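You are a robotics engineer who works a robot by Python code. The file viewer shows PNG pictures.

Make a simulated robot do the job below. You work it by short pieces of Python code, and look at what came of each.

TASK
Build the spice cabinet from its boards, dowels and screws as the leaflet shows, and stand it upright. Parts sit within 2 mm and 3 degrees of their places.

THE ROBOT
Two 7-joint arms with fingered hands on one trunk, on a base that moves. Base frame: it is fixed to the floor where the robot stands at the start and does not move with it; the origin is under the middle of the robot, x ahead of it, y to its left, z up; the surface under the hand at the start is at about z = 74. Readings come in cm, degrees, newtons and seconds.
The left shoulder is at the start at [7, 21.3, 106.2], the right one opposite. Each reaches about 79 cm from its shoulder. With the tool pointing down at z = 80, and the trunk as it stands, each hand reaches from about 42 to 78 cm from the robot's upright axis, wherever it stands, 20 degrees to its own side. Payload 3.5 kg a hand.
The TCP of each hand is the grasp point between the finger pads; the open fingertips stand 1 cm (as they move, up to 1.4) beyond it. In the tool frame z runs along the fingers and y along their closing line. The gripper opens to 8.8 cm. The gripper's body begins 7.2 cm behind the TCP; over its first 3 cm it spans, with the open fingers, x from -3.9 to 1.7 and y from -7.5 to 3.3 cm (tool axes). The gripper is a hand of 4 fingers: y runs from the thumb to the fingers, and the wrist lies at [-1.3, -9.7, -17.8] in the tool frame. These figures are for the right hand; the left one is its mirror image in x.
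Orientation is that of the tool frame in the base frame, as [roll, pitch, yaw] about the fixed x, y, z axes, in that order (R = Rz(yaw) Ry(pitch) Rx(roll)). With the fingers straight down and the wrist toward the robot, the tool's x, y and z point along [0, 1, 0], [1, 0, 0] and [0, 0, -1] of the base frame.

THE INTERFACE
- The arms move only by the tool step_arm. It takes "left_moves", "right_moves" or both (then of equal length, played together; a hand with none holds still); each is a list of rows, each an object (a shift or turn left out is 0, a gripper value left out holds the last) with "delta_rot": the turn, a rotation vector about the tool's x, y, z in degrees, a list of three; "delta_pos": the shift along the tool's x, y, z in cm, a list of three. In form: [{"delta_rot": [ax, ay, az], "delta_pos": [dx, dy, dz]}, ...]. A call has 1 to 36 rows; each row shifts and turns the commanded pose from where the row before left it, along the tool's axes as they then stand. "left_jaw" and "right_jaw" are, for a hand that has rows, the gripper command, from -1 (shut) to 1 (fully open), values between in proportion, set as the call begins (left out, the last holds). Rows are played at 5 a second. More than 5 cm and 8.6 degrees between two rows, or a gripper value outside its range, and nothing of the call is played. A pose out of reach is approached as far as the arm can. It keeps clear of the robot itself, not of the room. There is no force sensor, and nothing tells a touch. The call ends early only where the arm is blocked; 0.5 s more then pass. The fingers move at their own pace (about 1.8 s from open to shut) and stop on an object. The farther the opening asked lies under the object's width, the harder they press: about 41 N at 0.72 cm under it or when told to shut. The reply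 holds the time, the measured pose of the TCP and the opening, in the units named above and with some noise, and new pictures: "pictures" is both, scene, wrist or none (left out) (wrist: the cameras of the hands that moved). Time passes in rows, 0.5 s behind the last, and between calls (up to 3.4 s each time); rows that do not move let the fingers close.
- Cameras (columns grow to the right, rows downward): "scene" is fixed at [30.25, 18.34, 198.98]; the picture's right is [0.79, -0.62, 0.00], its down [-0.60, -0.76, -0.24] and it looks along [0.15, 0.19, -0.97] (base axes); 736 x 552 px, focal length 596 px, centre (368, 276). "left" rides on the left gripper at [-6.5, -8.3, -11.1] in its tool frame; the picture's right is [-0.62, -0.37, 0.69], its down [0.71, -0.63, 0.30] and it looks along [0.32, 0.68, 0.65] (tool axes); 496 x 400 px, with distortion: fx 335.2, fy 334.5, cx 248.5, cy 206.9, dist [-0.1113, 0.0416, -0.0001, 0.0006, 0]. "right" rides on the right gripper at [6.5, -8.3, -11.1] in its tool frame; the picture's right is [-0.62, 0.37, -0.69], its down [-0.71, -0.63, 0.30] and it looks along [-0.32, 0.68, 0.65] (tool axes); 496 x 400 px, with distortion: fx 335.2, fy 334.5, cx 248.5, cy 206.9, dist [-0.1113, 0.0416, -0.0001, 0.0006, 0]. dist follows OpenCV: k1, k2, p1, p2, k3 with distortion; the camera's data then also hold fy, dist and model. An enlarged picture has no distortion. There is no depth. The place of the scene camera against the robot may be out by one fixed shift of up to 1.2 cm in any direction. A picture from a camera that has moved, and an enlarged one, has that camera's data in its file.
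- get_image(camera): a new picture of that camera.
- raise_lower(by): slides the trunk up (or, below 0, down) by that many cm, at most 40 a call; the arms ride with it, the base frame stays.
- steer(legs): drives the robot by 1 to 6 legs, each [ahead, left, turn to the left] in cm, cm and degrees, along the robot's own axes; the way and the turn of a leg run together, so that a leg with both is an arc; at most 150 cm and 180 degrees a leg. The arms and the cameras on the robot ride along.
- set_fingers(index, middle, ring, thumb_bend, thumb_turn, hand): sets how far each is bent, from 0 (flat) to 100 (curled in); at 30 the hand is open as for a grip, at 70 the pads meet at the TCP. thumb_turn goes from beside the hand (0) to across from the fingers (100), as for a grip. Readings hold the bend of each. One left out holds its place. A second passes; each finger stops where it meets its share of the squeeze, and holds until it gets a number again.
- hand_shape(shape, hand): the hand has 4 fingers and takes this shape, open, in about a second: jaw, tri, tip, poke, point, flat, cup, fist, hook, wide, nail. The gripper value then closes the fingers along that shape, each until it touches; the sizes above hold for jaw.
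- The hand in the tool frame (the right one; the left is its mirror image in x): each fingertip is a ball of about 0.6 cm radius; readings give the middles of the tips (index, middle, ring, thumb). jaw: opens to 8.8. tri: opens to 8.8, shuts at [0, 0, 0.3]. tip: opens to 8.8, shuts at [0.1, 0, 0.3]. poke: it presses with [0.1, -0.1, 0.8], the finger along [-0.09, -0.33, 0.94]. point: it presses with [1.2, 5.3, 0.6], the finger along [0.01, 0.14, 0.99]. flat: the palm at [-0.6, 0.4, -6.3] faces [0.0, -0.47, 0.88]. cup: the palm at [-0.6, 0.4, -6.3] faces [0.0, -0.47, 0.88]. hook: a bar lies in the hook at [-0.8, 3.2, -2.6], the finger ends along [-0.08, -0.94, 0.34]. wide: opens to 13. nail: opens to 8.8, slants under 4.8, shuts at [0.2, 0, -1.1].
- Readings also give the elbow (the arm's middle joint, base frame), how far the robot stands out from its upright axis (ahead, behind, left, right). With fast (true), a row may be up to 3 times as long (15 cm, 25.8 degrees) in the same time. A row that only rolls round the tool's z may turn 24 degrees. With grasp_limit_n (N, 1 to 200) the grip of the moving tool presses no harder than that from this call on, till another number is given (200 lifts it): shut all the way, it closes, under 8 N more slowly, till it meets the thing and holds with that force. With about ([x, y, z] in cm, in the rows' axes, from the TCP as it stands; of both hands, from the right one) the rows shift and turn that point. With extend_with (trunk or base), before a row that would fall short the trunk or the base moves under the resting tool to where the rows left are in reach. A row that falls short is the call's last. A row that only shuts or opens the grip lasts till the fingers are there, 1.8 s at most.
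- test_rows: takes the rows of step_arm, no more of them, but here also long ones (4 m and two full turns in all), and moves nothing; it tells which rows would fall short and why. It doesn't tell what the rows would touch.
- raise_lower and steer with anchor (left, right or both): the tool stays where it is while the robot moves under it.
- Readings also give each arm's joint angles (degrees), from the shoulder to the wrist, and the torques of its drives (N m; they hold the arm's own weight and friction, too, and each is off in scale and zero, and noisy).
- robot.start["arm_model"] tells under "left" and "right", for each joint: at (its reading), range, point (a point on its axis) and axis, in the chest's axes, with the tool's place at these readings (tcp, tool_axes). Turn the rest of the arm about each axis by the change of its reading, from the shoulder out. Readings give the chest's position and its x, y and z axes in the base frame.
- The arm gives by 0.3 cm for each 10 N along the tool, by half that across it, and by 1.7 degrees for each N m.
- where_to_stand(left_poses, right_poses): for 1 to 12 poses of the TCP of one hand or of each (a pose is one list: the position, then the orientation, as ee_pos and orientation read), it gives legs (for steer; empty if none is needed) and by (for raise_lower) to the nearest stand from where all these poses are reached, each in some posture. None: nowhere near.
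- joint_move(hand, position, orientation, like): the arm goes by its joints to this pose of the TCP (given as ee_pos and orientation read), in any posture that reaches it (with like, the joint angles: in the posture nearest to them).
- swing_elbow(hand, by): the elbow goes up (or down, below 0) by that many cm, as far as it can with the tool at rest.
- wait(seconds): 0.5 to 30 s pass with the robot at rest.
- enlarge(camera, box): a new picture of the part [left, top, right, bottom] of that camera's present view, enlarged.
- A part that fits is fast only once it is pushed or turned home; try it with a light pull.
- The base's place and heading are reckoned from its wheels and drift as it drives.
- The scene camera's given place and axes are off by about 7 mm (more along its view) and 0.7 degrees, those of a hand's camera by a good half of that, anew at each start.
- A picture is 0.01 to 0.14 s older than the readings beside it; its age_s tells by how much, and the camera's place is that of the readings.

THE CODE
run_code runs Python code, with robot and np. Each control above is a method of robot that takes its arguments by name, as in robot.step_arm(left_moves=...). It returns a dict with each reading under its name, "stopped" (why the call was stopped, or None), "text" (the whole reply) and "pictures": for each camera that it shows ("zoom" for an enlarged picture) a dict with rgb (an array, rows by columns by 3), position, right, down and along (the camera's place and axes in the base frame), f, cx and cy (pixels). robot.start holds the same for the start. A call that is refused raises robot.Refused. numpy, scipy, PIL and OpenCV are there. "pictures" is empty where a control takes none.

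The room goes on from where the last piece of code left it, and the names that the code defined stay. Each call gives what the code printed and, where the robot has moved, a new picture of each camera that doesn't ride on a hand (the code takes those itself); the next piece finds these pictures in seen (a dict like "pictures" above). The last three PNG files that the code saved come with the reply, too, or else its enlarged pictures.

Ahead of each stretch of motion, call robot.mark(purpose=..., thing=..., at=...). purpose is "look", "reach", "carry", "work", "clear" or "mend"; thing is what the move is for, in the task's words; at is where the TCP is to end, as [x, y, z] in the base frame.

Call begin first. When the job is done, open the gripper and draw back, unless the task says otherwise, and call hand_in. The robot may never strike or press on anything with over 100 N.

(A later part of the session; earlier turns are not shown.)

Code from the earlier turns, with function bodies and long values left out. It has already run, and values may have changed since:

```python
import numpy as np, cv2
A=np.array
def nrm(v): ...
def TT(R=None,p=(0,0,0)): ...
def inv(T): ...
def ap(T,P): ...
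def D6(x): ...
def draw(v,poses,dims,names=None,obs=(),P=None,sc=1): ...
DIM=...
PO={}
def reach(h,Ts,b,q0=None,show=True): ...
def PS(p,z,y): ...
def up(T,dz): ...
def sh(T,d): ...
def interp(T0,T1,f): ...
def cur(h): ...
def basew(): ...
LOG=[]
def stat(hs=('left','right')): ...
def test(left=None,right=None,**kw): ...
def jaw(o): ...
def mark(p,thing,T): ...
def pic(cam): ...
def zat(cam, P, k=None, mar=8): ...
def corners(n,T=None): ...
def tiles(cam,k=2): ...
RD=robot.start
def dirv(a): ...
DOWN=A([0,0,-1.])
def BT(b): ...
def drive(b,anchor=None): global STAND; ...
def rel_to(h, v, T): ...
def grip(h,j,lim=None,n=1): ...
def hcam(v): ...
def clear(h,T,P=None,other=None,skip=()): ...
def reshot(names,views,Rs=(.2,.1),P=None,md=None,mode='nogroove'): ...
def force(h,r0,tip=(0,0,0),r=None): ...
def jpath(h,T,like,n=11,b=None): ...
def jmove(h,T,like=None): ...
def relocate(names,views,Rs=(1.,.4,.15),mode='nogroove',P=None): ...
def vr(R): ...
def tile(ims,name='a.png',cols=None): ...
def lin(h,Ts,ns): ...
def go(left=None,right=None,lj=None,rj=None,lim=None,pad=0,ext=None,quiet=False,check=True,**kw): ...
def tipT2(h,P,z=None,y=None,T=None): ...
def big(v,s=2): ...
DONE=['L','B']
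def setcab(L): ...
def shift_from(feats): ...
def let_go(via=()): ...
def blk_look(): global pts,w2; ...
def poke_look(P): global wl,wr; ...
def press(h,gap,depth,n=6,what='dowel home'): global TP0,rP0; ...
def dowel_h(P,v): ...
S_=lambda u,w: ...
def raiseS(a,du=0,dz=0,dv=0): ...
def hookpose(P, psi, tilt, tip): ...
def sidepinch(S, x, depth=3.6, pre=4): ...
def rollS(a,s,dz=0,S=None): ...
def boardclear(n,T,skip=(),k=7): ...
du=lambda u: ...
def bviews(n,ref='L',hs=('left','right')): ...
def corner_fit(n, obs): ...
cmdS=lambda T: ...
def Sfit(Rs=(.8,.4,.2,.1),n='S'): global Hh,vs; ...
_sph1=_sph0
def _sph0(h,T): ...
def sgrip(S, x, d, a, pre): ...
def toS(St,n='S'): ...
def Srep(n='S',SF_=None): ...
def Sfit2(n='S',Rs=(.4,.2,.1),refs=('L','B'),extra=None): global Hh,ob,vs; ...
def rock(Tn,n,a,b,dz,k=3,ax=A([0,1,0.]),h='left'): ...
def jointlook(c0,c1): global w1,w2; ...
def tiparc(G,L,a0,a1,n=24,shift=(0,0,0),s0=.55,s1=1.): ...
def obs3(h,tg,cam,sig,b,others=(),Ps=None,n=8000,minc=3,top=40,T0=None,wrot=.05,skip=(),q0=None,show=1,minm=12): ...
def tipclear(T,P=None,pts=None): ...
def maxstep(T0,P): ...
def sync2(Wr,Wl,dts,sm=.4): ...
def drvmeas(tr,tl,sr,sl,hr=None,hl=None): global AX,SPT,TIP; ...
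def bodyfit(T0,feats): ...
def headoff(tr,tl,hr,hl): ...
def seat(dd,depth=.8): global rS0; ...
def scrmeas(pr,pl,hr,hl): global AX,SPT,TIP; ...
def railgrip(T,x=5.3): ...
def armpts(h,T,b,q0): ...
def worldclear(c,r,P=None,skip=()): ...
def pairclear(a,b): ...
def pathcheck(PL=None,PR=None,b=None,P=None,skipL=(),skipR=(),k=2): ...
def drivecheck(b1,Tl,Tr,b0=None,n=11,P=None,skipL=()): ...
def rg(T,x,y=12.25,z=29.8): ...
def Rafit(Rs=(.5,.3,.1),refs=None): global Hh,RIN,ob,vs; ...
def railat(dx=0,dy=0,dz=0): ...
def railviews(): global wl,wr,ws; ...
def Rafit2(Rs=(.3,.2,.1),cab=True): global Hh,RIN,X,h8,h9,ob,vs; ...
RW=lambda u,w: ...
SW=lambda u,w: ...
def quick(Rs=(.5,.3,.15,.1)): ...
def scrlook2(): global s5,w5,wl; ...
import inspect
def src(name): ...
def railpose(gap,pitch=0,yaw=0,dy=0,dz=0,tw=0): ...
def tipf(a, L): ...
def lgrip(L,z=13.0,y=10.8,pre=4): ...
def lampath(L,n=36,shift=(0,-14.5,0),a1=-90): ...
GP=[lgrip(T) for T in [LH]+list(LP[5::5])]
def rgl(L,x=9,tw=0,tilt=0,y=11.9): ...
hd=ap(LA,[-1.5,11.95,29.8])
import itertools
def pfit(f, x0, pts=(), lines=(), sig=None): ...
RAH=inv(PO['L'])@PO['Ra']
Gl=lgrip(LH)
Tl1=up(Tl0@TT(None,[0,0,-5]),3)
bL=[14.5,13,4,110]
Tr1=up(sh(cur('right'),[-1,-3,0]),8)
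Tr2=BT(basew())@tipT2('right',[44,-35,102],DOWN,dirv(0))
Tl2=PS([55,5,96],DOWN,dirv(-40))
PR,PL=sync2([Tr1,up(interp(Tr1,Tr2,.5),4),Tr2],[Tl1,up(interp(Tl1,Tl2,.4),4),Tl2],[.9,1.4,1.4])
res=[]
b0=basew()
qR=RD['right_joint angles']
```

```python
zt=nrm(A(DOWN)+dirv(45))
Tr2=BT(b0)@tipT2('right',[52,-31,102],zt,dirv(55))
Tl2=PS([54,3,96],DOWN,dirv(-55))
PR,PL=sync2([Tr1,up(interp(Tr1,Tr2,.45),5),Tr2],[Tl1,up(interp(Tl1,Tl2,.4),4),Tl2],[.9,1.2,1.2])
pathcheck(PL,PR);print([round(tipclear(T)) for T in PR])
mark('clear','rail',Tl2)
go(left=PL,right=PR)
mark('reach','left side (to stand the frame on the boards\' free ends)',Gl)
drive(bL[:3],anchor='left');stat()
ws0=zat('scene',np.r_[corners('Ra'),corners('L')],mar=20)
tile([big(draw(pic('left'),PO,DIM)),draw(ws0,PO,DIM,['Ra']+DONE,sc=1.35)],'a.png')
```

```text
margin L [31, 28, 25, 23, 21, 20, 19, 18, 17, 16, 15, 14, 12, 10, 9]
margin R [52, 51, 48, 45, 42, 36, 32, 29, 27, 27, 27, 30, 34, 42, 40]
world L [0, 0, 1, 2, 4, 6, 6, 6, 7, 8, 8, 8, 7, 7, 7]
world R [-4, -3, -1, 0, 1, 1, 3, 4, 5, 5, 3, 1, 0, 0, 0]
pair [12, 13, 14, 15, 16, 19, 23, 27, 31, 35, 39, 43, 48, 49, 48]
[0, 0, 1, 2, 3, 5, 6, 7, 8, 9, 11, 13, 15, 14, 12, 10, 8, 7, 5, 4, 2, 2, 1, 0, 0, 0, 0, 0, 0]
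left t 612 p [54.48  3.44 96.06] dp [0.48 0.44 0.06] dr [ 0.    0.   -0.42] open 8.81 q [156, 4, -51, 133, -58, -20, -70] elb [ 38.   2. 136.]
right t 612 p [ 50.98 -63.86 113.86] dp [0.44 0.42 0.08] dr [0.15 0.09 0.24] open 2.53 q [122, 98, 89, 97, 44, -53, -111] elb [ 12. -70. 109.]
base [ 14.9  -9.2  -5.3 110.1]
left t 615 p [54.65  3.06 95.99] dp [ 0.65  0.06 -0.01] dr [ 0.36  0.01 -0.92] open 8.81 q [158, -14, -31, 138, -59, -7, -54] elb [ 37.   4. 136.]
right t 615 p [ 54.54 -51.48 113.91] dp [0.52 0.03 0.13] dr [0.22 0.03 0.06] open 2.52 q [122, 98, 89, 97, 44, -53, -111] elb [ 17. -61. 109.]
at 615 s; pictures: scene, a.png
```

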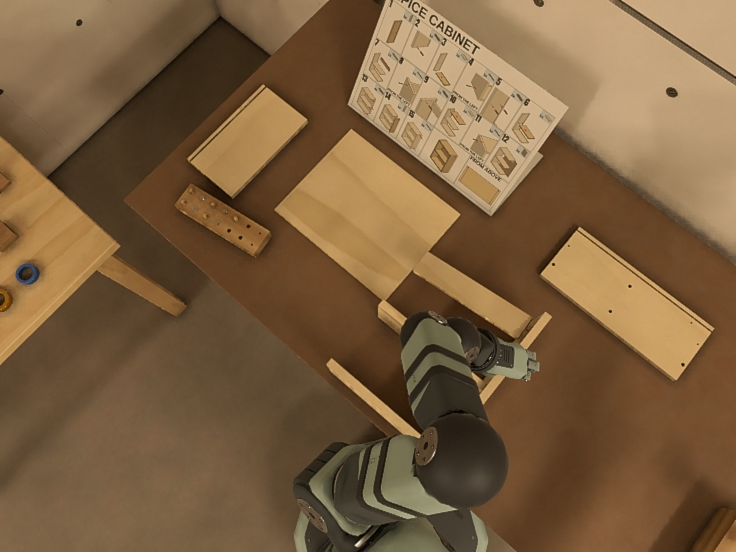

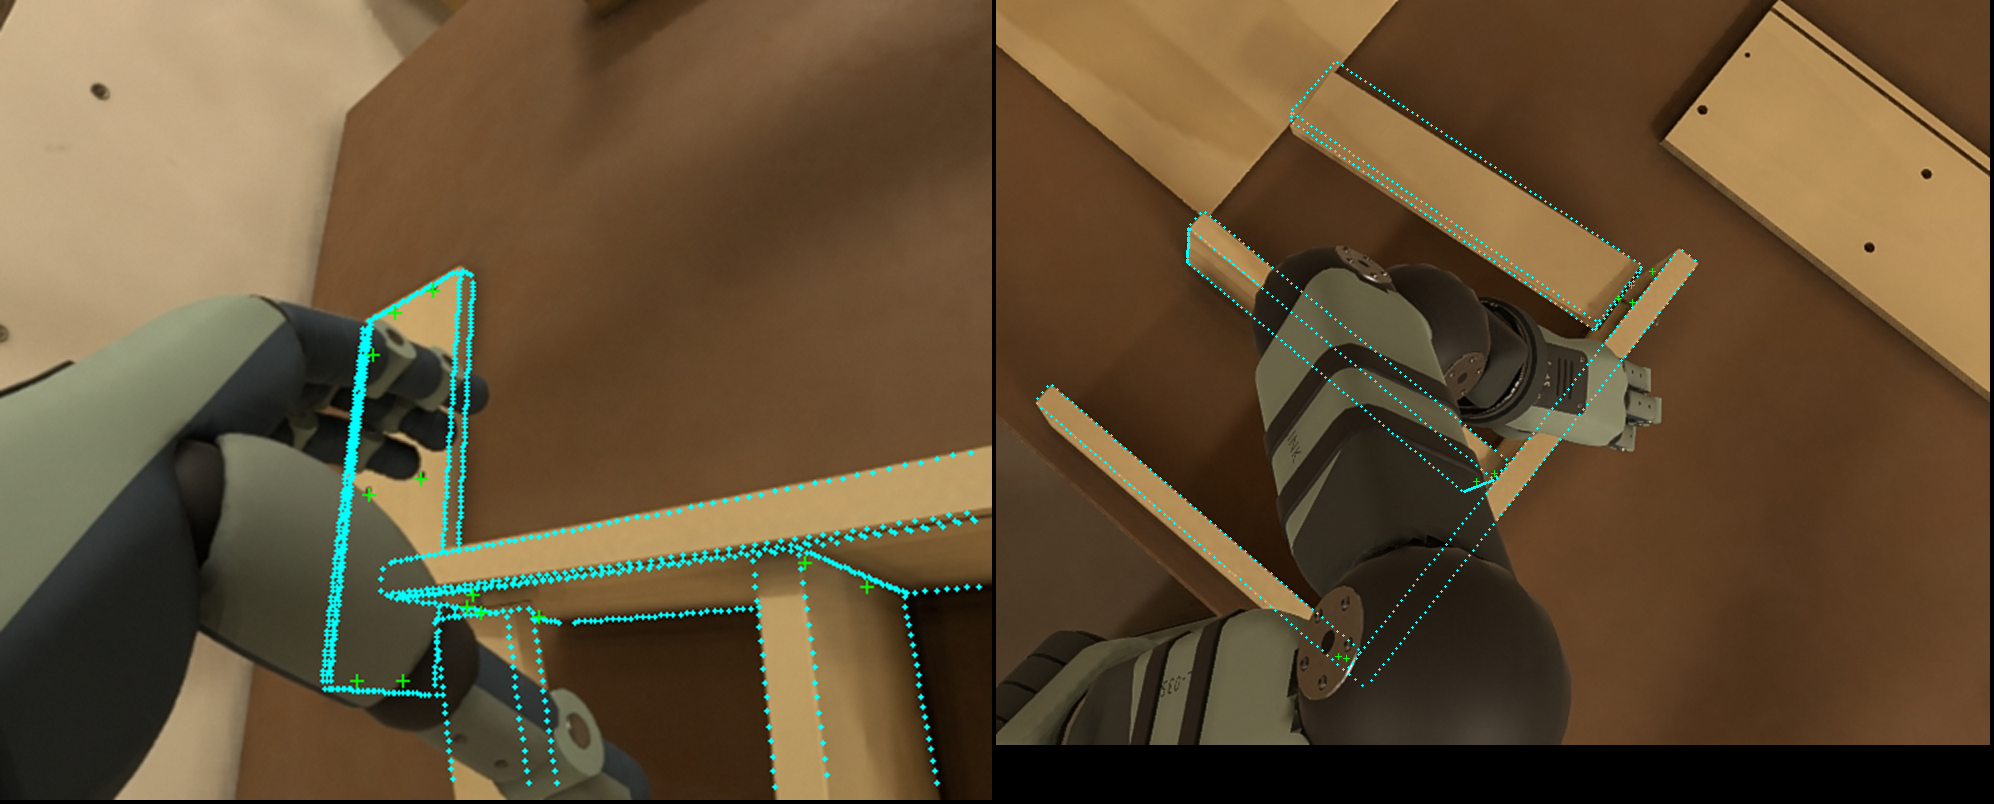

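```python
print(LOG[-1]['text'][:500])
print(drivecheck(bL,cur('left'),cur('right')))
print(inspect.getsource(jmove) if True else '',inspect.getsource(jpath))
```

```text
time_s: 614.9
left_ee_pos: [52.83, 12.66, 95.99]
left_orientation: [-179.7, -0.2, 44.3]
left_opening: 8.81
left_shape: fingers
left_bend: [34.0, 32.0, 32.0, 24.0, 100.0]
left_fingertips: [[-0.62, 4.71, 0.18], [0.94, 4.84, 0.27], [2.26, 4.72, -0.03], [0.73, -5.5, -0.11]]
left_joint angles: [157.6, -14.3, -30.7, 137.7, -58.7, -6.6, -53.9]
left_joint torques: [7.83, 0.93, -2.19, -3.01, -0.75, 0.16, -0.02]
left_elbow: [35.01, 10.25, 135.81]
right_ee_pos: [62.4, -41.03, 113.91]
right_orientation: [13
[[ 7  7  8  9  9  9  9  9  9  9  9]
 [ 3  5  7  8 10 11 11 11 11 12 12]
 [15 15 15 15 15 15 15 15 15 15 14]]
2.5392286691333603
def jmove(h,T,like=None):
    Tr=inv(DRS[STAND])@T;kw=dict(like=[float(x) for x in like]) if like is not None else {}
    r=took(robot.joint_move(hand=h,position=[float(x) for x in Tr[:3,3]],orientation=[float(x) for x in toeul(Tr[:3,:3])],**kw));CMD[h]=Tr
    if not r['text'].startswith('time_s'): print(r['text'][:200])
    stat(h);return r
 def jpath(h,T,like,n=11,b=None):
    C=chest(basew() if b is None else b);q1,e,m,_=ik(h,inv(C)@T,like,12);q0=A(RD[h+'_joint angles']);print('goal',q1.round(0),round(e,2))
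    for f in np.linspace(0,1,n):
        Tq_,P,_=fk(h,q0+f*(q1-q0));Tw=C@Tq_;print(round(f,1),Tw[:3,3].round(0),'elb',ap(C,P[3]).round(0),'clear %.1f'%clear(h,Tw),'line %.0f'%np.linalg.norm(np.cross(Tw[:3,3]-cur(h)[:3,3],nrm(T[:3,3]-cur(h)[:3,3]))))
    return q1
at 615 s; pictures: none, as the robot has not moved
```

```python
drive(bL[:3]);stat()
vs=tiles('left')+tiles('right')
ob=relocate(['K','L','S','B','R'],vs)
Gl=lgrip(PO['L'])
q1=jpath('left',up(Gl,7),[110,6,76,107,40,-2,-80])
tile([big(draw(pic('left'),PO,DIM)),big(draw(pic('right'),PO,DIM))],'a.png')
```

```text
base [ 14.6  13.4   3.4 110.1]
left t 617 p [51.93 31.53 96.01] dp [0.49 0.2  0.01] dr [ 0.21 -0.08 -0.52] open 8.81 q [158, -14, -31, 138, -59, -7, -54] elb [ 34.  30. 136.]
right t 617 p [ 60.43 -22.3  113.93] dp [0.73 0.24 0.15] dr [0.13 0.12 0.44] open 2.52 q [123, 98, 89, 97, 44, -53, -111] elb [ 24. -37. 109.]
edges 299 med 0.010 p90 0.030 | pts 8 med 0.008 max 0.040
stand 13 shift at work [ 0.02  0.1  -0.  ] yaw 0.20 [0.07 0.06 0.09]
goal [109.   6.  79. 105.  39. -11. -78.] 0.0
0.0 [52. 32. 96.] elb [ 34.  30. 136.] clear 9.2 line 1
0.1 [51. 30. 92.] elb [ 36.  31. 135.] clear 3.9 line 4
0.2 [50. 27. 88.] elb [ 39.  31. 133.] clear -0.4 line 7
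0.3 [49. 24. 85.] elb [ 40.  32. 132.] clear -2.2 line 10
0.4 [49. 21. 83.] elb [ 42.  33. 130.] clear -1.2 line 11
0.5 [48. 17. 83.] elb [ 44.  33. 128.] clear -0.6 line 12
0.6 [48. 13. 83.] elb [ 45.  34. 127.] clear 0.1 line 11
0.7 [48.  9. 84.] elb [ 46.  35. 125.] clear -0.3 line 9
0.8 [48.  5. 86.] elb [ 47.  35. 123.] clear -2.2 line 7
0.9 [49.  3. 89.] elb [ 48.  36. 121.] clear 0.8 line 4
1.0 [50.  1. 92.] elb [ 49.  37. 119.] clear 4.3 line 0
at 617 s; pictures: scene, a.png
```

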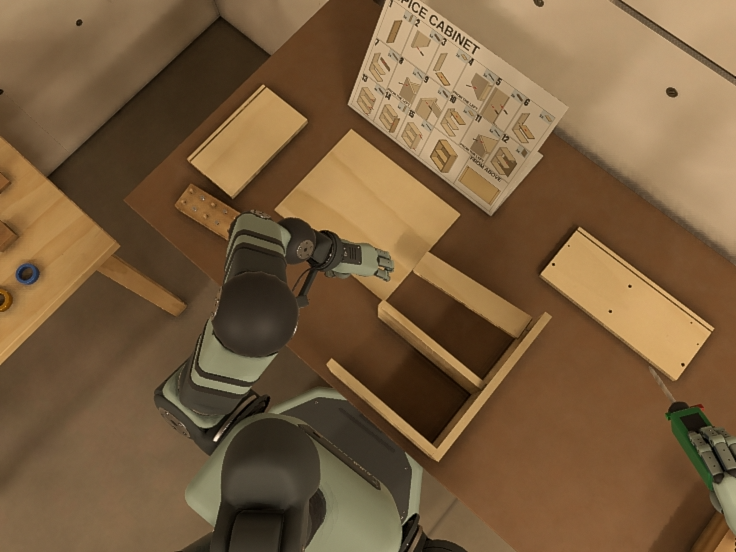

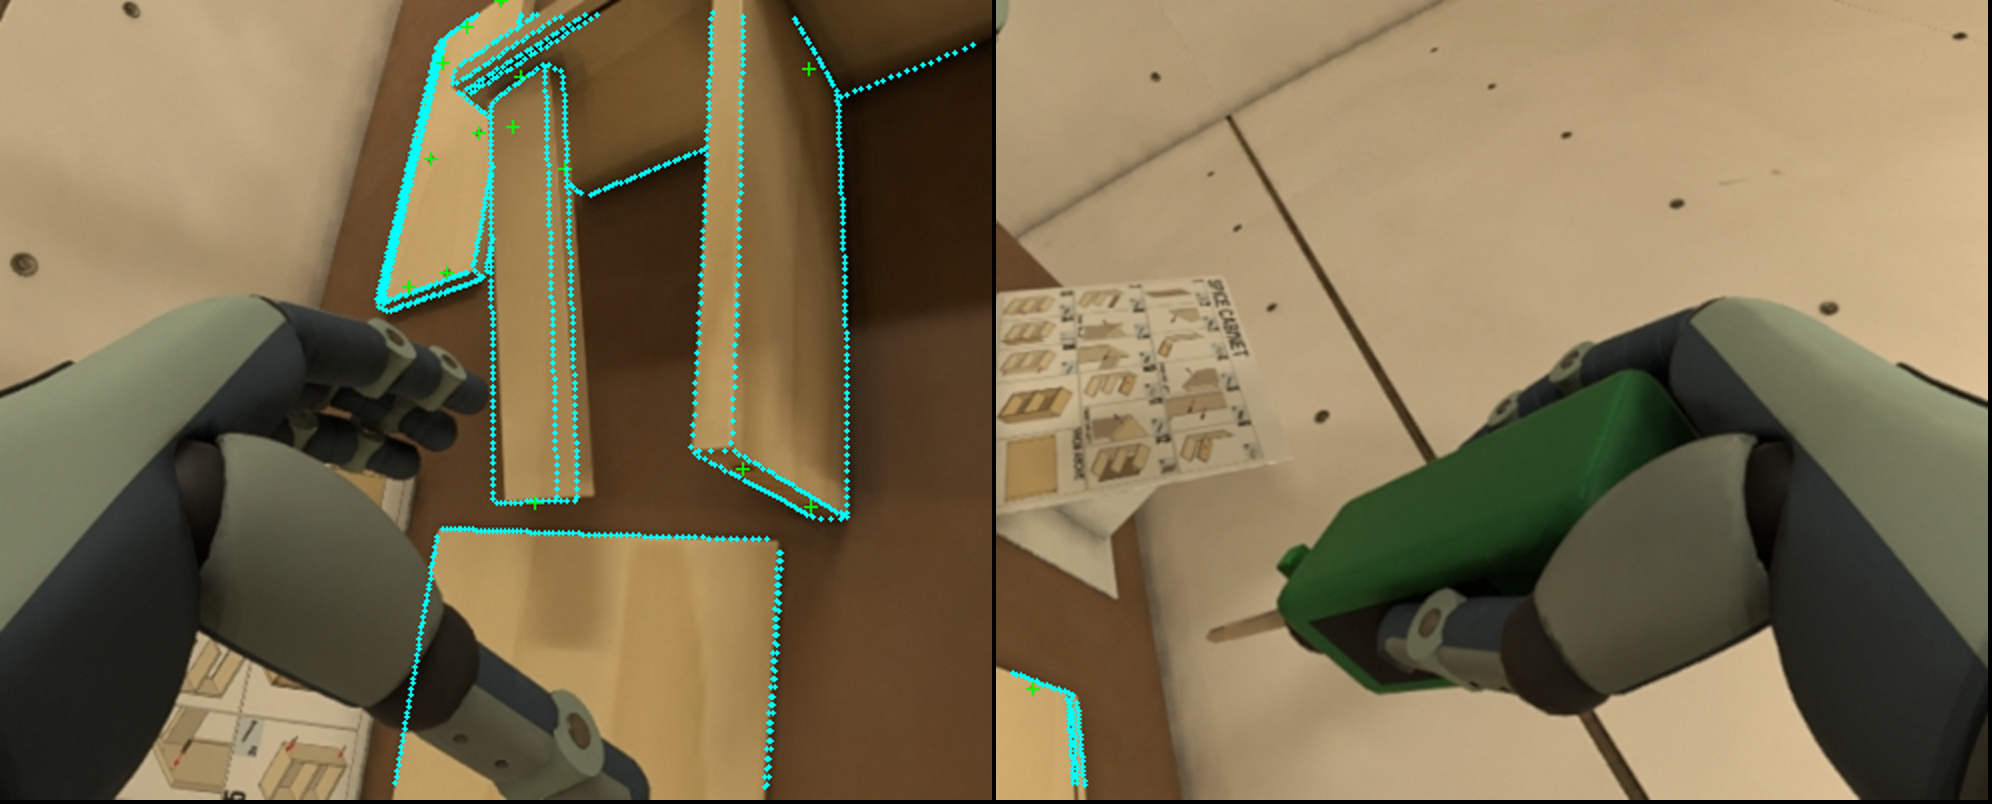

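```python
Gl=lgrip(PO['L']);print(Gl.round(2))
test(left=[up(Gl,8),(up(Gl,2),10)])
print(clear('left',Gl,skip=('L',)),[round(clear('left',up(Gl,z),skip=('L',)),1) for z in (1,2,4)])
print(_sph1('left',np.eye(4)))
```

```text
[[ 1.000e+00 -6.000e-02  0.000e+00  4.986e+01]
 [-6.000e-02 -1.000e+00  0.000e+00  1.230e+00]
 [ 0.000e+00  0.000e+00 -1.000e+00  8.478e+01]
 [ 0.000e+00  0.000e+00  0.000e+00  1.000e+00]]
14 rows: every row is in reach
left fingertips at the last pose, as now bent (base frame): [[48.6, 5.4, 86.5], [50.0, 5.5, 86.4], [51.4, 5.6, 86.7], [48.7, 15.7, 86.8]]
0.1651689260281728 [np.float64(0.2), np.float64(0.4), np.float64(1.9)]
(array([[  1.3,  -9.7, -17.8],
       [ -6.5,  -8.3, -11.6],
       [  1. ,  -2.5,  -9.5],
       [  1.2,  -6. , -13. ],
       [  1. ,   1.5,  -6. ],
       [  0.9,   4.8,  -1.2],
       [  0. ,  -4.8,  -0.8],
       [  0. ,  -3.5,  -5. ]]), array([5.5, 2.8, 3.6, 4.2, 2.8, 2.2, 1.5, 2.2]))
at 617 s; pictures: scene
```

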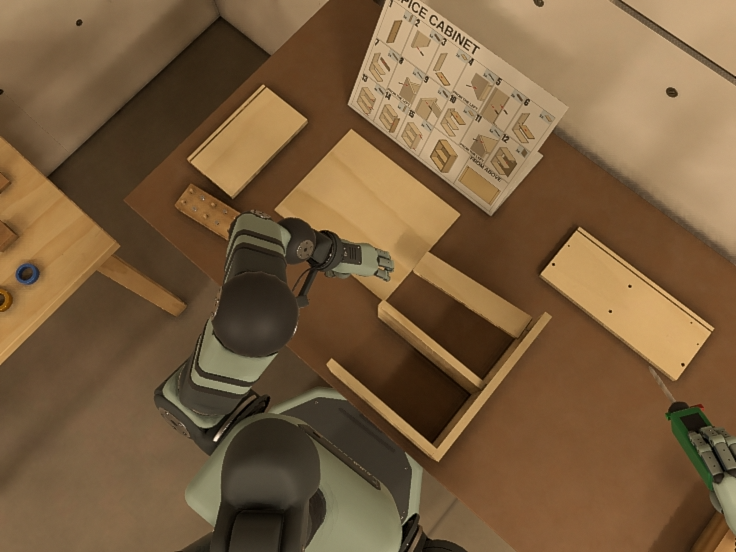

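```python
Gl=lgrip(PO['L'],12.8)
mark('reach','left side (to stand the frame on the boards\' free ends)',Gl)
go(left=[up(Gl,9),(up(Gl,5),10)],lj=jaw(5.2))
vs=tiles('left');Lk=PO['L'].copy()
ob=relocate(['L','S','B','R'],vs)
tile([big(draw(pic('left'),PO,DIM))],'a.png');print(RD['left_shape'],RD['left_fingertips'])
print(reach('left',[lgrip(T,12.8) for T in [PO['L']]+list(lampath(PO['L'])[5::5])],basew(),q0=RD['left_joint angles']))
```

```text
left t 621 p [49.95  1.6  89.64] dp [ 0.29  0.37 -0.14] dr [ 0.21  0.09 -0.64] open 5.29 q [137, -13, 38, 108, -16, -13, -58] elb [ 42.  28. 129.]
edges 116 med 0.006 p90 0.056 | pts 2 med 0.005 max 0.009
stand 13 shift at work [ 0.07 -0.11 -0.  ] yaw -0.07 [0.06 0.06 0.1 ]
jaw [[-0.46, 3.21, 0.28], [0.9, 3.17, 0.38], [2.29, 3.18, 0.01], [0.04, -3.32, 0.28]]
 q [101.   5.  72. 105.  34.  -4. -84.] err 0.0 mar 28 elb [ 50.  36. 115.] wr [ 51.  11. 103.]
 q [100.   6.  75. 105.  35.  -3. -85.] err 0.0 mar 29 elb [ 50.  37. 115.] wr [ 51.  11. 103.]
 q [ 96.  -0.  81.  98.  36.  -2. -86.] err 0.0 mar 23 elb [ 50.  34. 113.] wr [ 51.   7. 104.]
 q [ 99.   6.  79. 104.  18.  -1. -85.] err 0.0 mar 29 elb [ 50.  37. 114.] wr [ 51.   9. 107.]
 q [ 98.  32.  70. 122. -10.  -7. -96.] err 0.0 mar 22 elb [ 46.  50. 113.] wr [ 51.  22. 105.]
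 q [  92.   50.   57.  124.  -37.  -29. -104.] err 0.0 mar 20 elb [ 40.  57. 109.] wr [51. 33. 99.]
 q [  67.   59.   71.  116.  -49.  -50. -100.] err 0.0 mar 28 elb [ 35.  60. 102.] wr [51. 39. 93.]
 q [ 52.  59.  85. 111. -52. -57. -96.] err 0.0 mar 32 elb [33. 60. 99.] wr [51. 41. 90.]
20.052235907861114
at 621 s; pictures: scene, a.png
```

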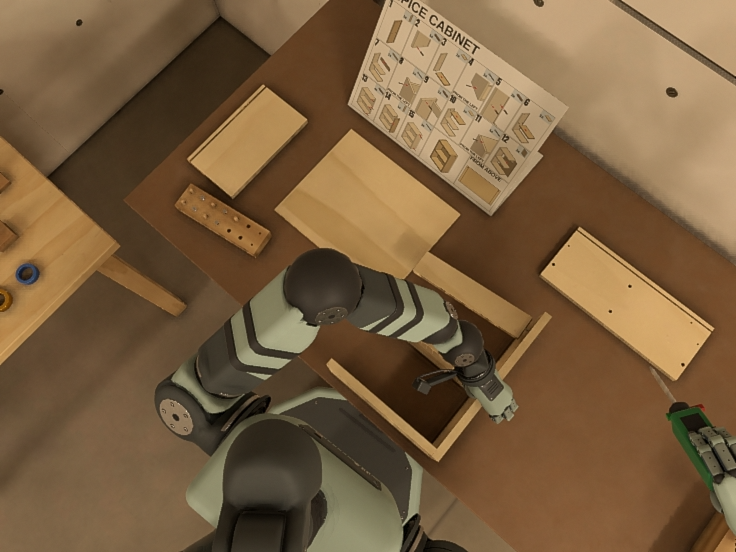

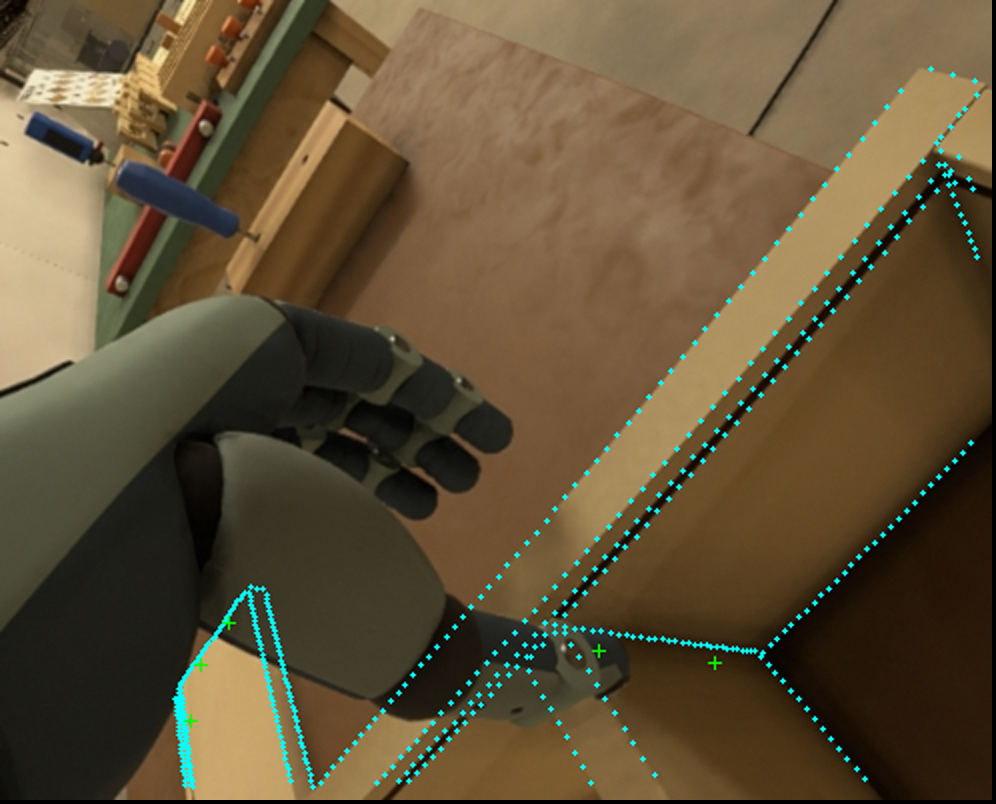

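```python
Gc=rel_to('left',vs[0],Gl)
go(left=lin('left',[Gc],[5]),quiet=True)
grip('left',-1,32,n=6)
LH=PO['L'].copy();a=pic('left');print(ap(inv(LH)@hcam(a),RD['left_fingertips']).round(2))
G=cur('left');LP=lampath(LH,n=44)
PLt=A([T@inv(LH)@G for T in LP]);print(maxstep(G,PLt))
test(left=PLt)
print([round(float(vr((inv(LH)@T)[:3,:3])[2])) for T in LP],[round(float(T[1,3]),1) for T in PLt])
tile([big(draw(a,PO,DIM))],'a.png')
```

```text
left open 0.5 [[-0.55, 0.82, 0.36], [1.23, 0.85, 0.3], [2.35, 0.76, 0.04], [0.02, -1.19, 0.23]] [67.0, 68.0, 69.0, 65.0, 100.0]
[[-0.08 10.59 12.23]
 [-0.25 10.66 14.  ]
 [-0.24 10.92 15.12]
 [ 1.88 10.73 12.95]]
(np.float64(1.9257791654125502), np.float64(3.902872849301821))
44 rows: every row is in reach
left fingertips at the last pose, as now bent (base frame): [[43.6, 31.7, 100.9], [45.3, 32.0, 100.9], [46.3, 32.5, 101.0], [44.2, 31.9, 98.8]]
[0, 0, 0, -1, -1, -1, -2, -3, -3, -4, -5, -5, -6, -7, -9, -11, -14, -18, -21, -25, -28, -32, -36, -40, -44, -48, -52, -55, -59, -63, -66, -69, -72, -75, -78, -80, -83, -85, -86, -88, -89, -89, -90, -90] [1.0, 1.0, 1.0, 1.0, 0.9, 0.8, 0.5, 0.1, -0.5, -1.2, -2.1, -3.2, -4.4, -5.7, -6.9, -7.7, -8.1, -8.1, -7.6, -6.5, -5.1, -3.6, -2.0, -0.3, 1.4, 3.2, 5.0, 6.8, 8.6, 10.4, 12.1, 13.7, 15.2, 16.6, 17.9, 19.1, 20.1, 21.0, 21.8, 22.4, 22.9, 23.3, 23.5, 23.5]
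at 625 s; pictures: scene, a.png
```

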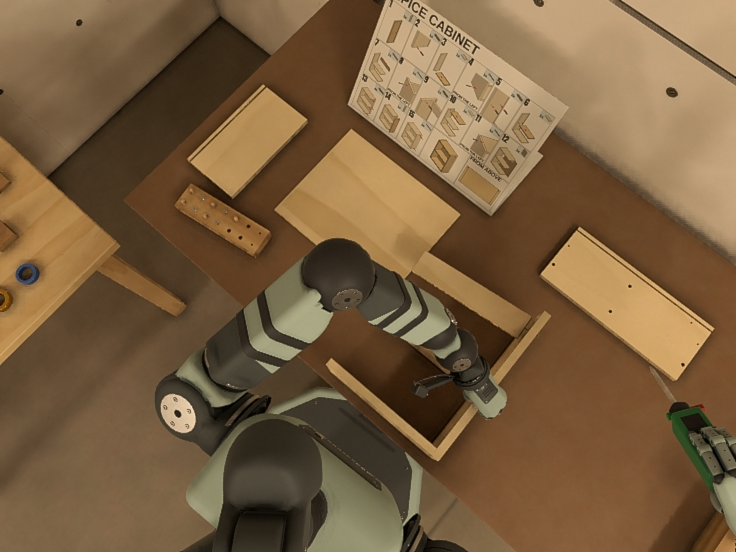

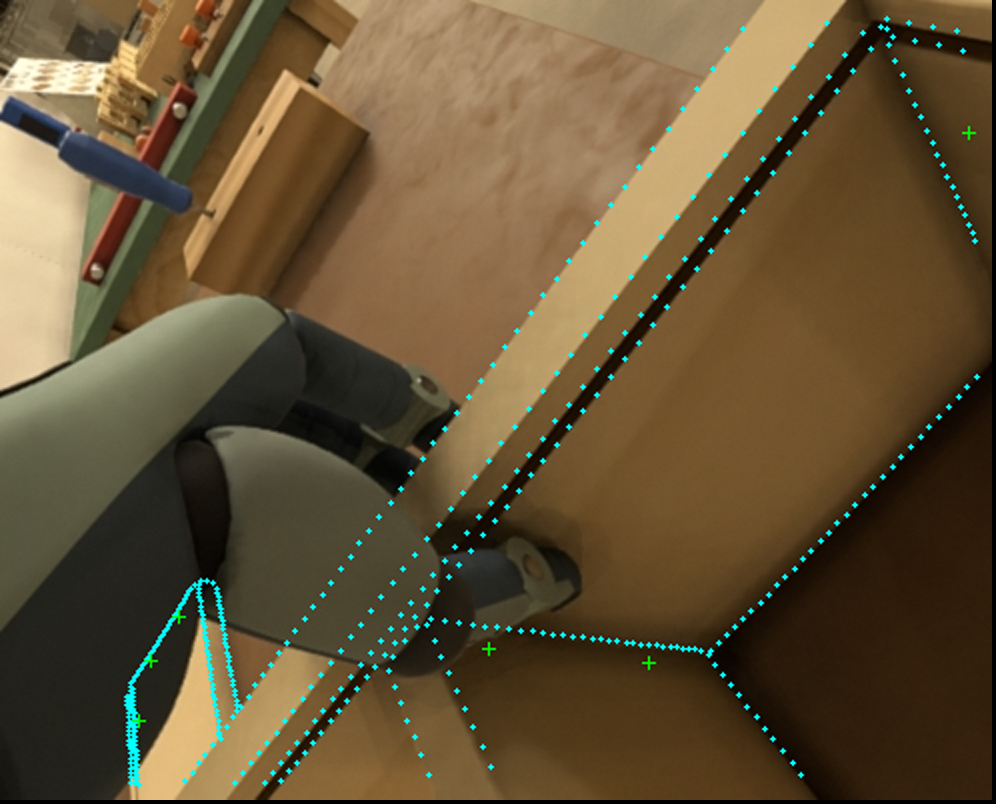

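```python
mark('work','tip the frame onto the free ends of bottom and shelf',PLt[-1]);r0=RD
go(left=PLt[:21]);print(RD['left_fingertips'],force('left',r0))
setcab(LP[20]);PO['Ra']=PO['L']@RAH
ws0=zat('scene',np.r_[corners('Ra'),corners('L'),corners('B')],mar=20)
tile([big(draw(pic('left'),PO,DIM)),draw(ws0,PO,DIM,['Ra']+DONE,sc=1.35)],'a.png')
```

```text
left t 630 p [49.7  -5.07 96.03] dp [ 0.21  0.05 -0.09] dr [ 0.41 -0.32 -0.42] open 0.41 q [123, 1, 49, 110, -21, 0, -71] elb [ 46.  35. 125.]
[[-0.55, 0.82, 0.36], [1.21, 0.67, 0.24], [2.31, 0.66, -0.05], [0.13, -1.35, 0.32]] [-1.1 -8.1  7.8]
at 630 s; pictures: scene, a.png
```

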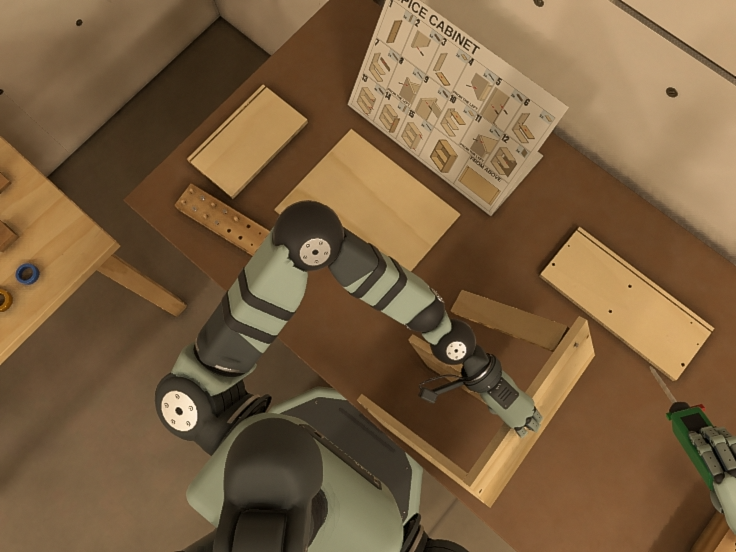

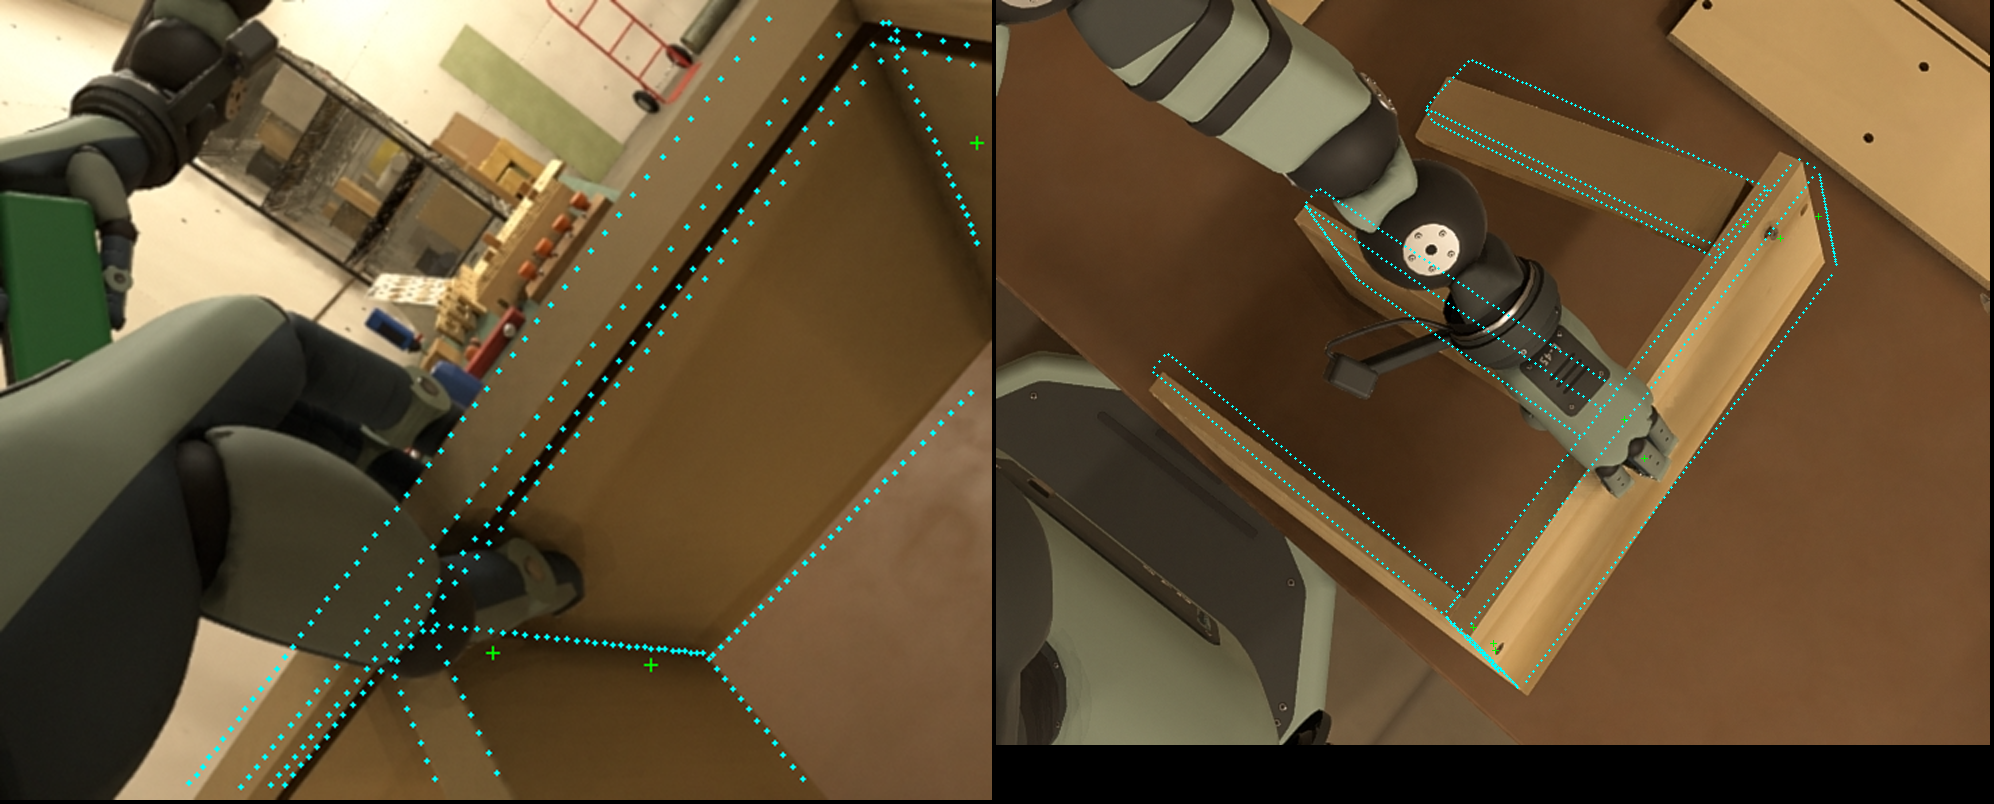

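```python
go(left=PLt[21:],pad=1);print(RD['left_fingertips'],force('left',r0))
setcab(LP[-1]);PO['Ra']=PO['L']@RAH
ws0=zat('scene',np.r_[corners('Ra'),corners('L'),corners('B')],mar=20)
tile([big(draw(pic('left'),PO,DIM)),draw(ws0,PO,DIM,['Ra']+DONE,sc=1.35)],'a.png');tile([big(draw(pic('right'),PO,DIM))],'b.png')
```

```text
left t 635 p [ 49.62  23.82 100.22] dp [0.44 0.28 0.21] dr [ 0.4   0.02 -0.73] open 0.34 q [71, 55, 58, 109, -72, -53, -86] elb [ 36.  59. 103.]
[[-0.45, 0.71, 0.25], [1.21, 0.59, 0.4], [2.31, 0.66, -0.05], [0.19, -1.39, 0.24]] [ -2.4 -11.1  13.4]
at 635 s; pictures: scene, a.png, b.png
```

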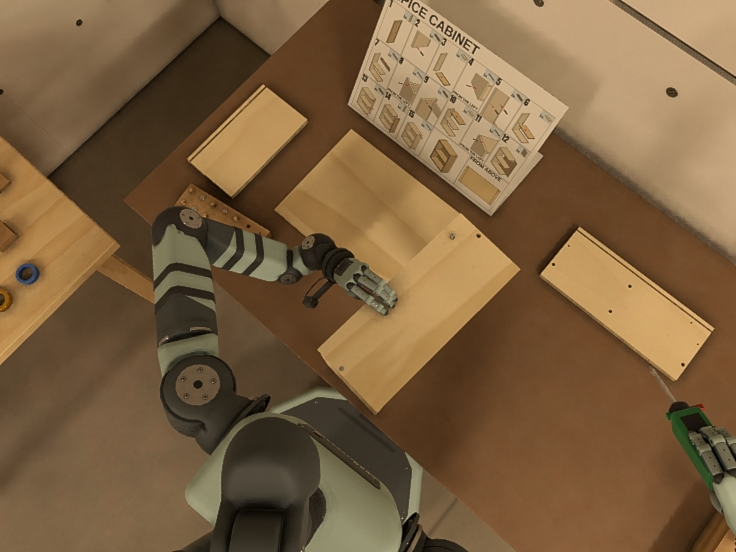

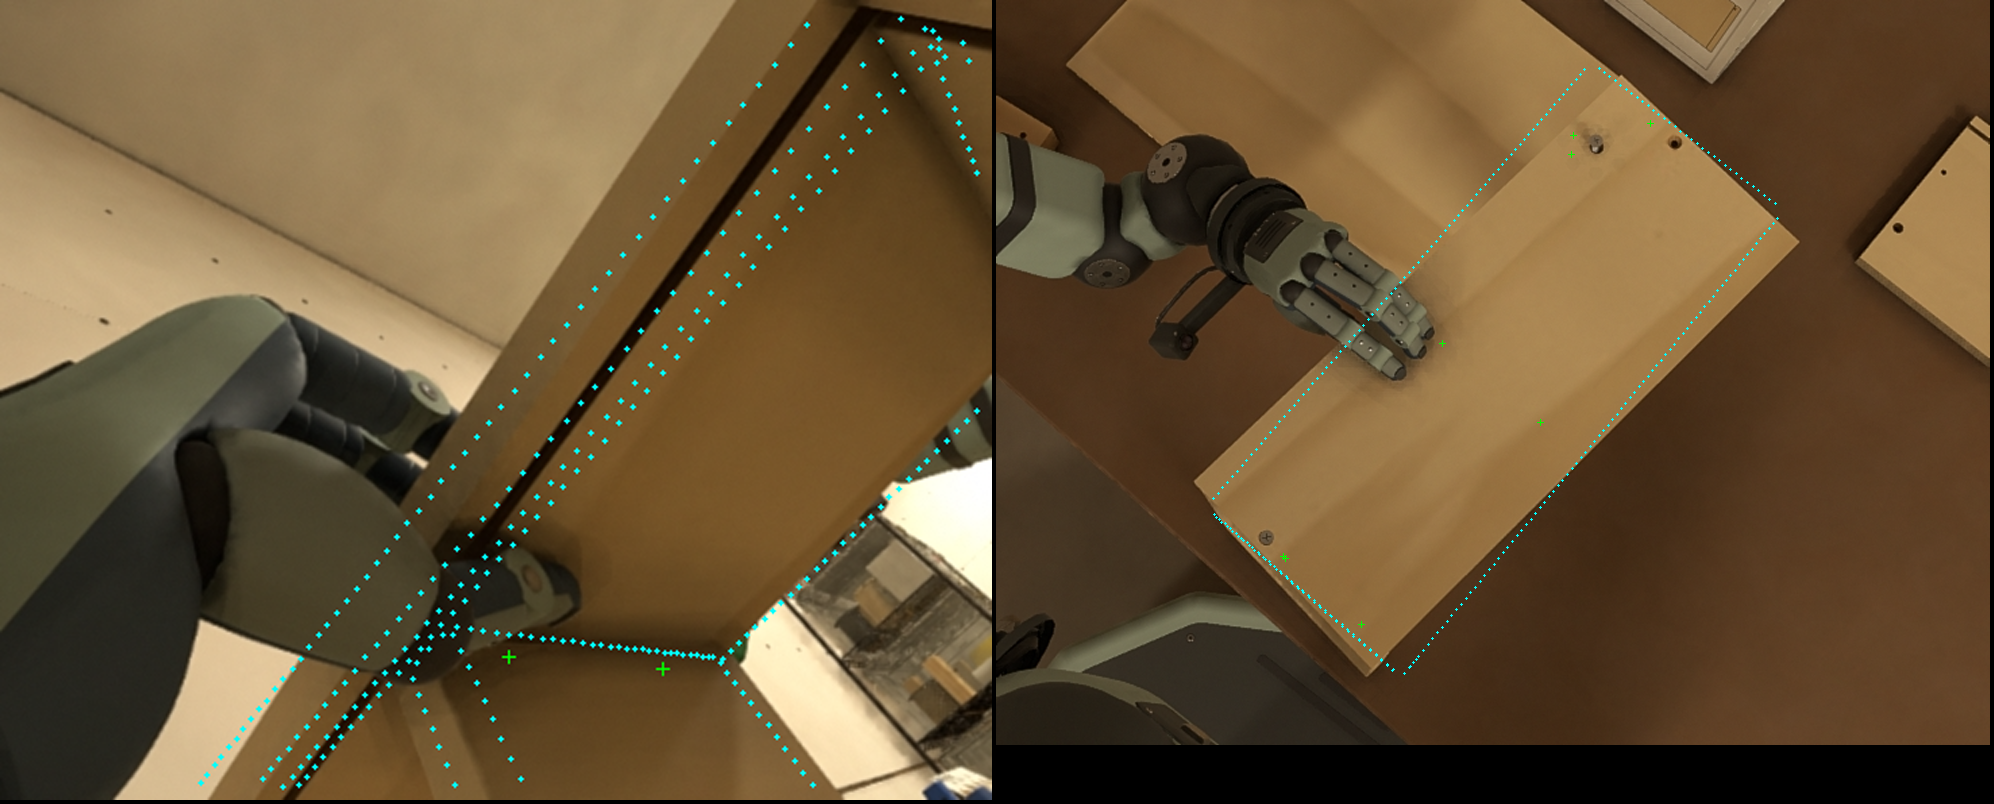

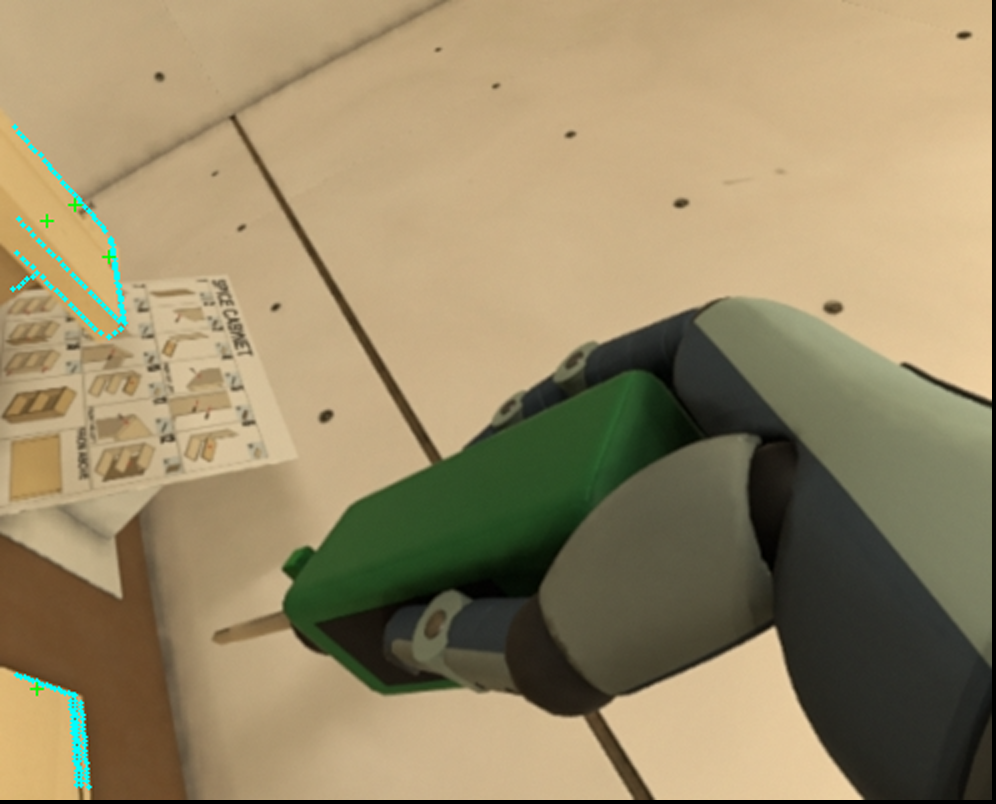

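```python
wl0=pic('left')
f=lambda x:TT(None,[50,20,90])@D6(x)@TT(None,[-50,-20,-90])@LP[-1]
x,T=pfit(f,np.zeros(6),pts=[(ws0,1.35,(1799-996,242),[0,0,34]),(ws0,1.35,(1621-996,75),[0,14,34]),(ws0,1.35,(1195-996,481),[0,14,0]),(ws0,1.35,(1377-996,668),[0,0,0]),(ws0,1.35,(1266-996,537),[0,9,.75]),(ws0,1.35,(1674-996,143),[0,9,33.25]),(wl0,2,(866,10),[1.5,13.05,1.5]),(wl0,2,(727,648),[1.5,.47,15])])
setcab(T);vs=tiles('left')+[ws0,pic('right')]
reshot(DONE,vs,mode='sil',Rs=(.4,.2,.1),md='6');print(PO['L'].round(3));print(corners('B').round(2),corners('S').round(2))
PO['Ra']=PO['L']@RAH
tile([big(draw(wl0,PO,DIM)),draw(ws0,PO,DIM,['Ra']+DONE,sc=1.35)],'a.png')
```

```text
[-0.17  0.27  0.08  0.91  1.07 -5.3 ] res 0.13
edges 496 med 0.010 p90 0.051 | pts 2 med 0.022 max 0.053
[[-0.00000e+00  8.60000e-02  9.96000e-01  3.58300e+01]
 [ 1.70000e-02  9.96000e-01 -8.60000e-02  1.38110e+01]
 [-1.00000e+00  1.70000e-02 -2.00000e-03  1.00475e+02]
 [ 0.00000e+00  0.00000e+00  0.00000e+00  1.00000e+00]]
[[35.83 13.84 98.98]
 [37.32 13.71 98.97]
 [37.03 27.78 99.22]
 [38.53 27.65 99.22]
 [35.83 14.27 73.98]
 [37.32 14.14 73.98]
 [37.03 28.22 74.22]
 [38.52 28.09 74.22]] [[50.82 13.02 98.96]
 [52.31 12.89 98.96]
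 [51.86 25.13 99.17]
 [53.35 25.   99.17]
 [50.81 13.45 73.96]
 [52.31 13.32 73.96]
 [51.86 25.57 74.17]
 [53.35 25.44 74.17]]
at 635 s; pictures: a.png
```

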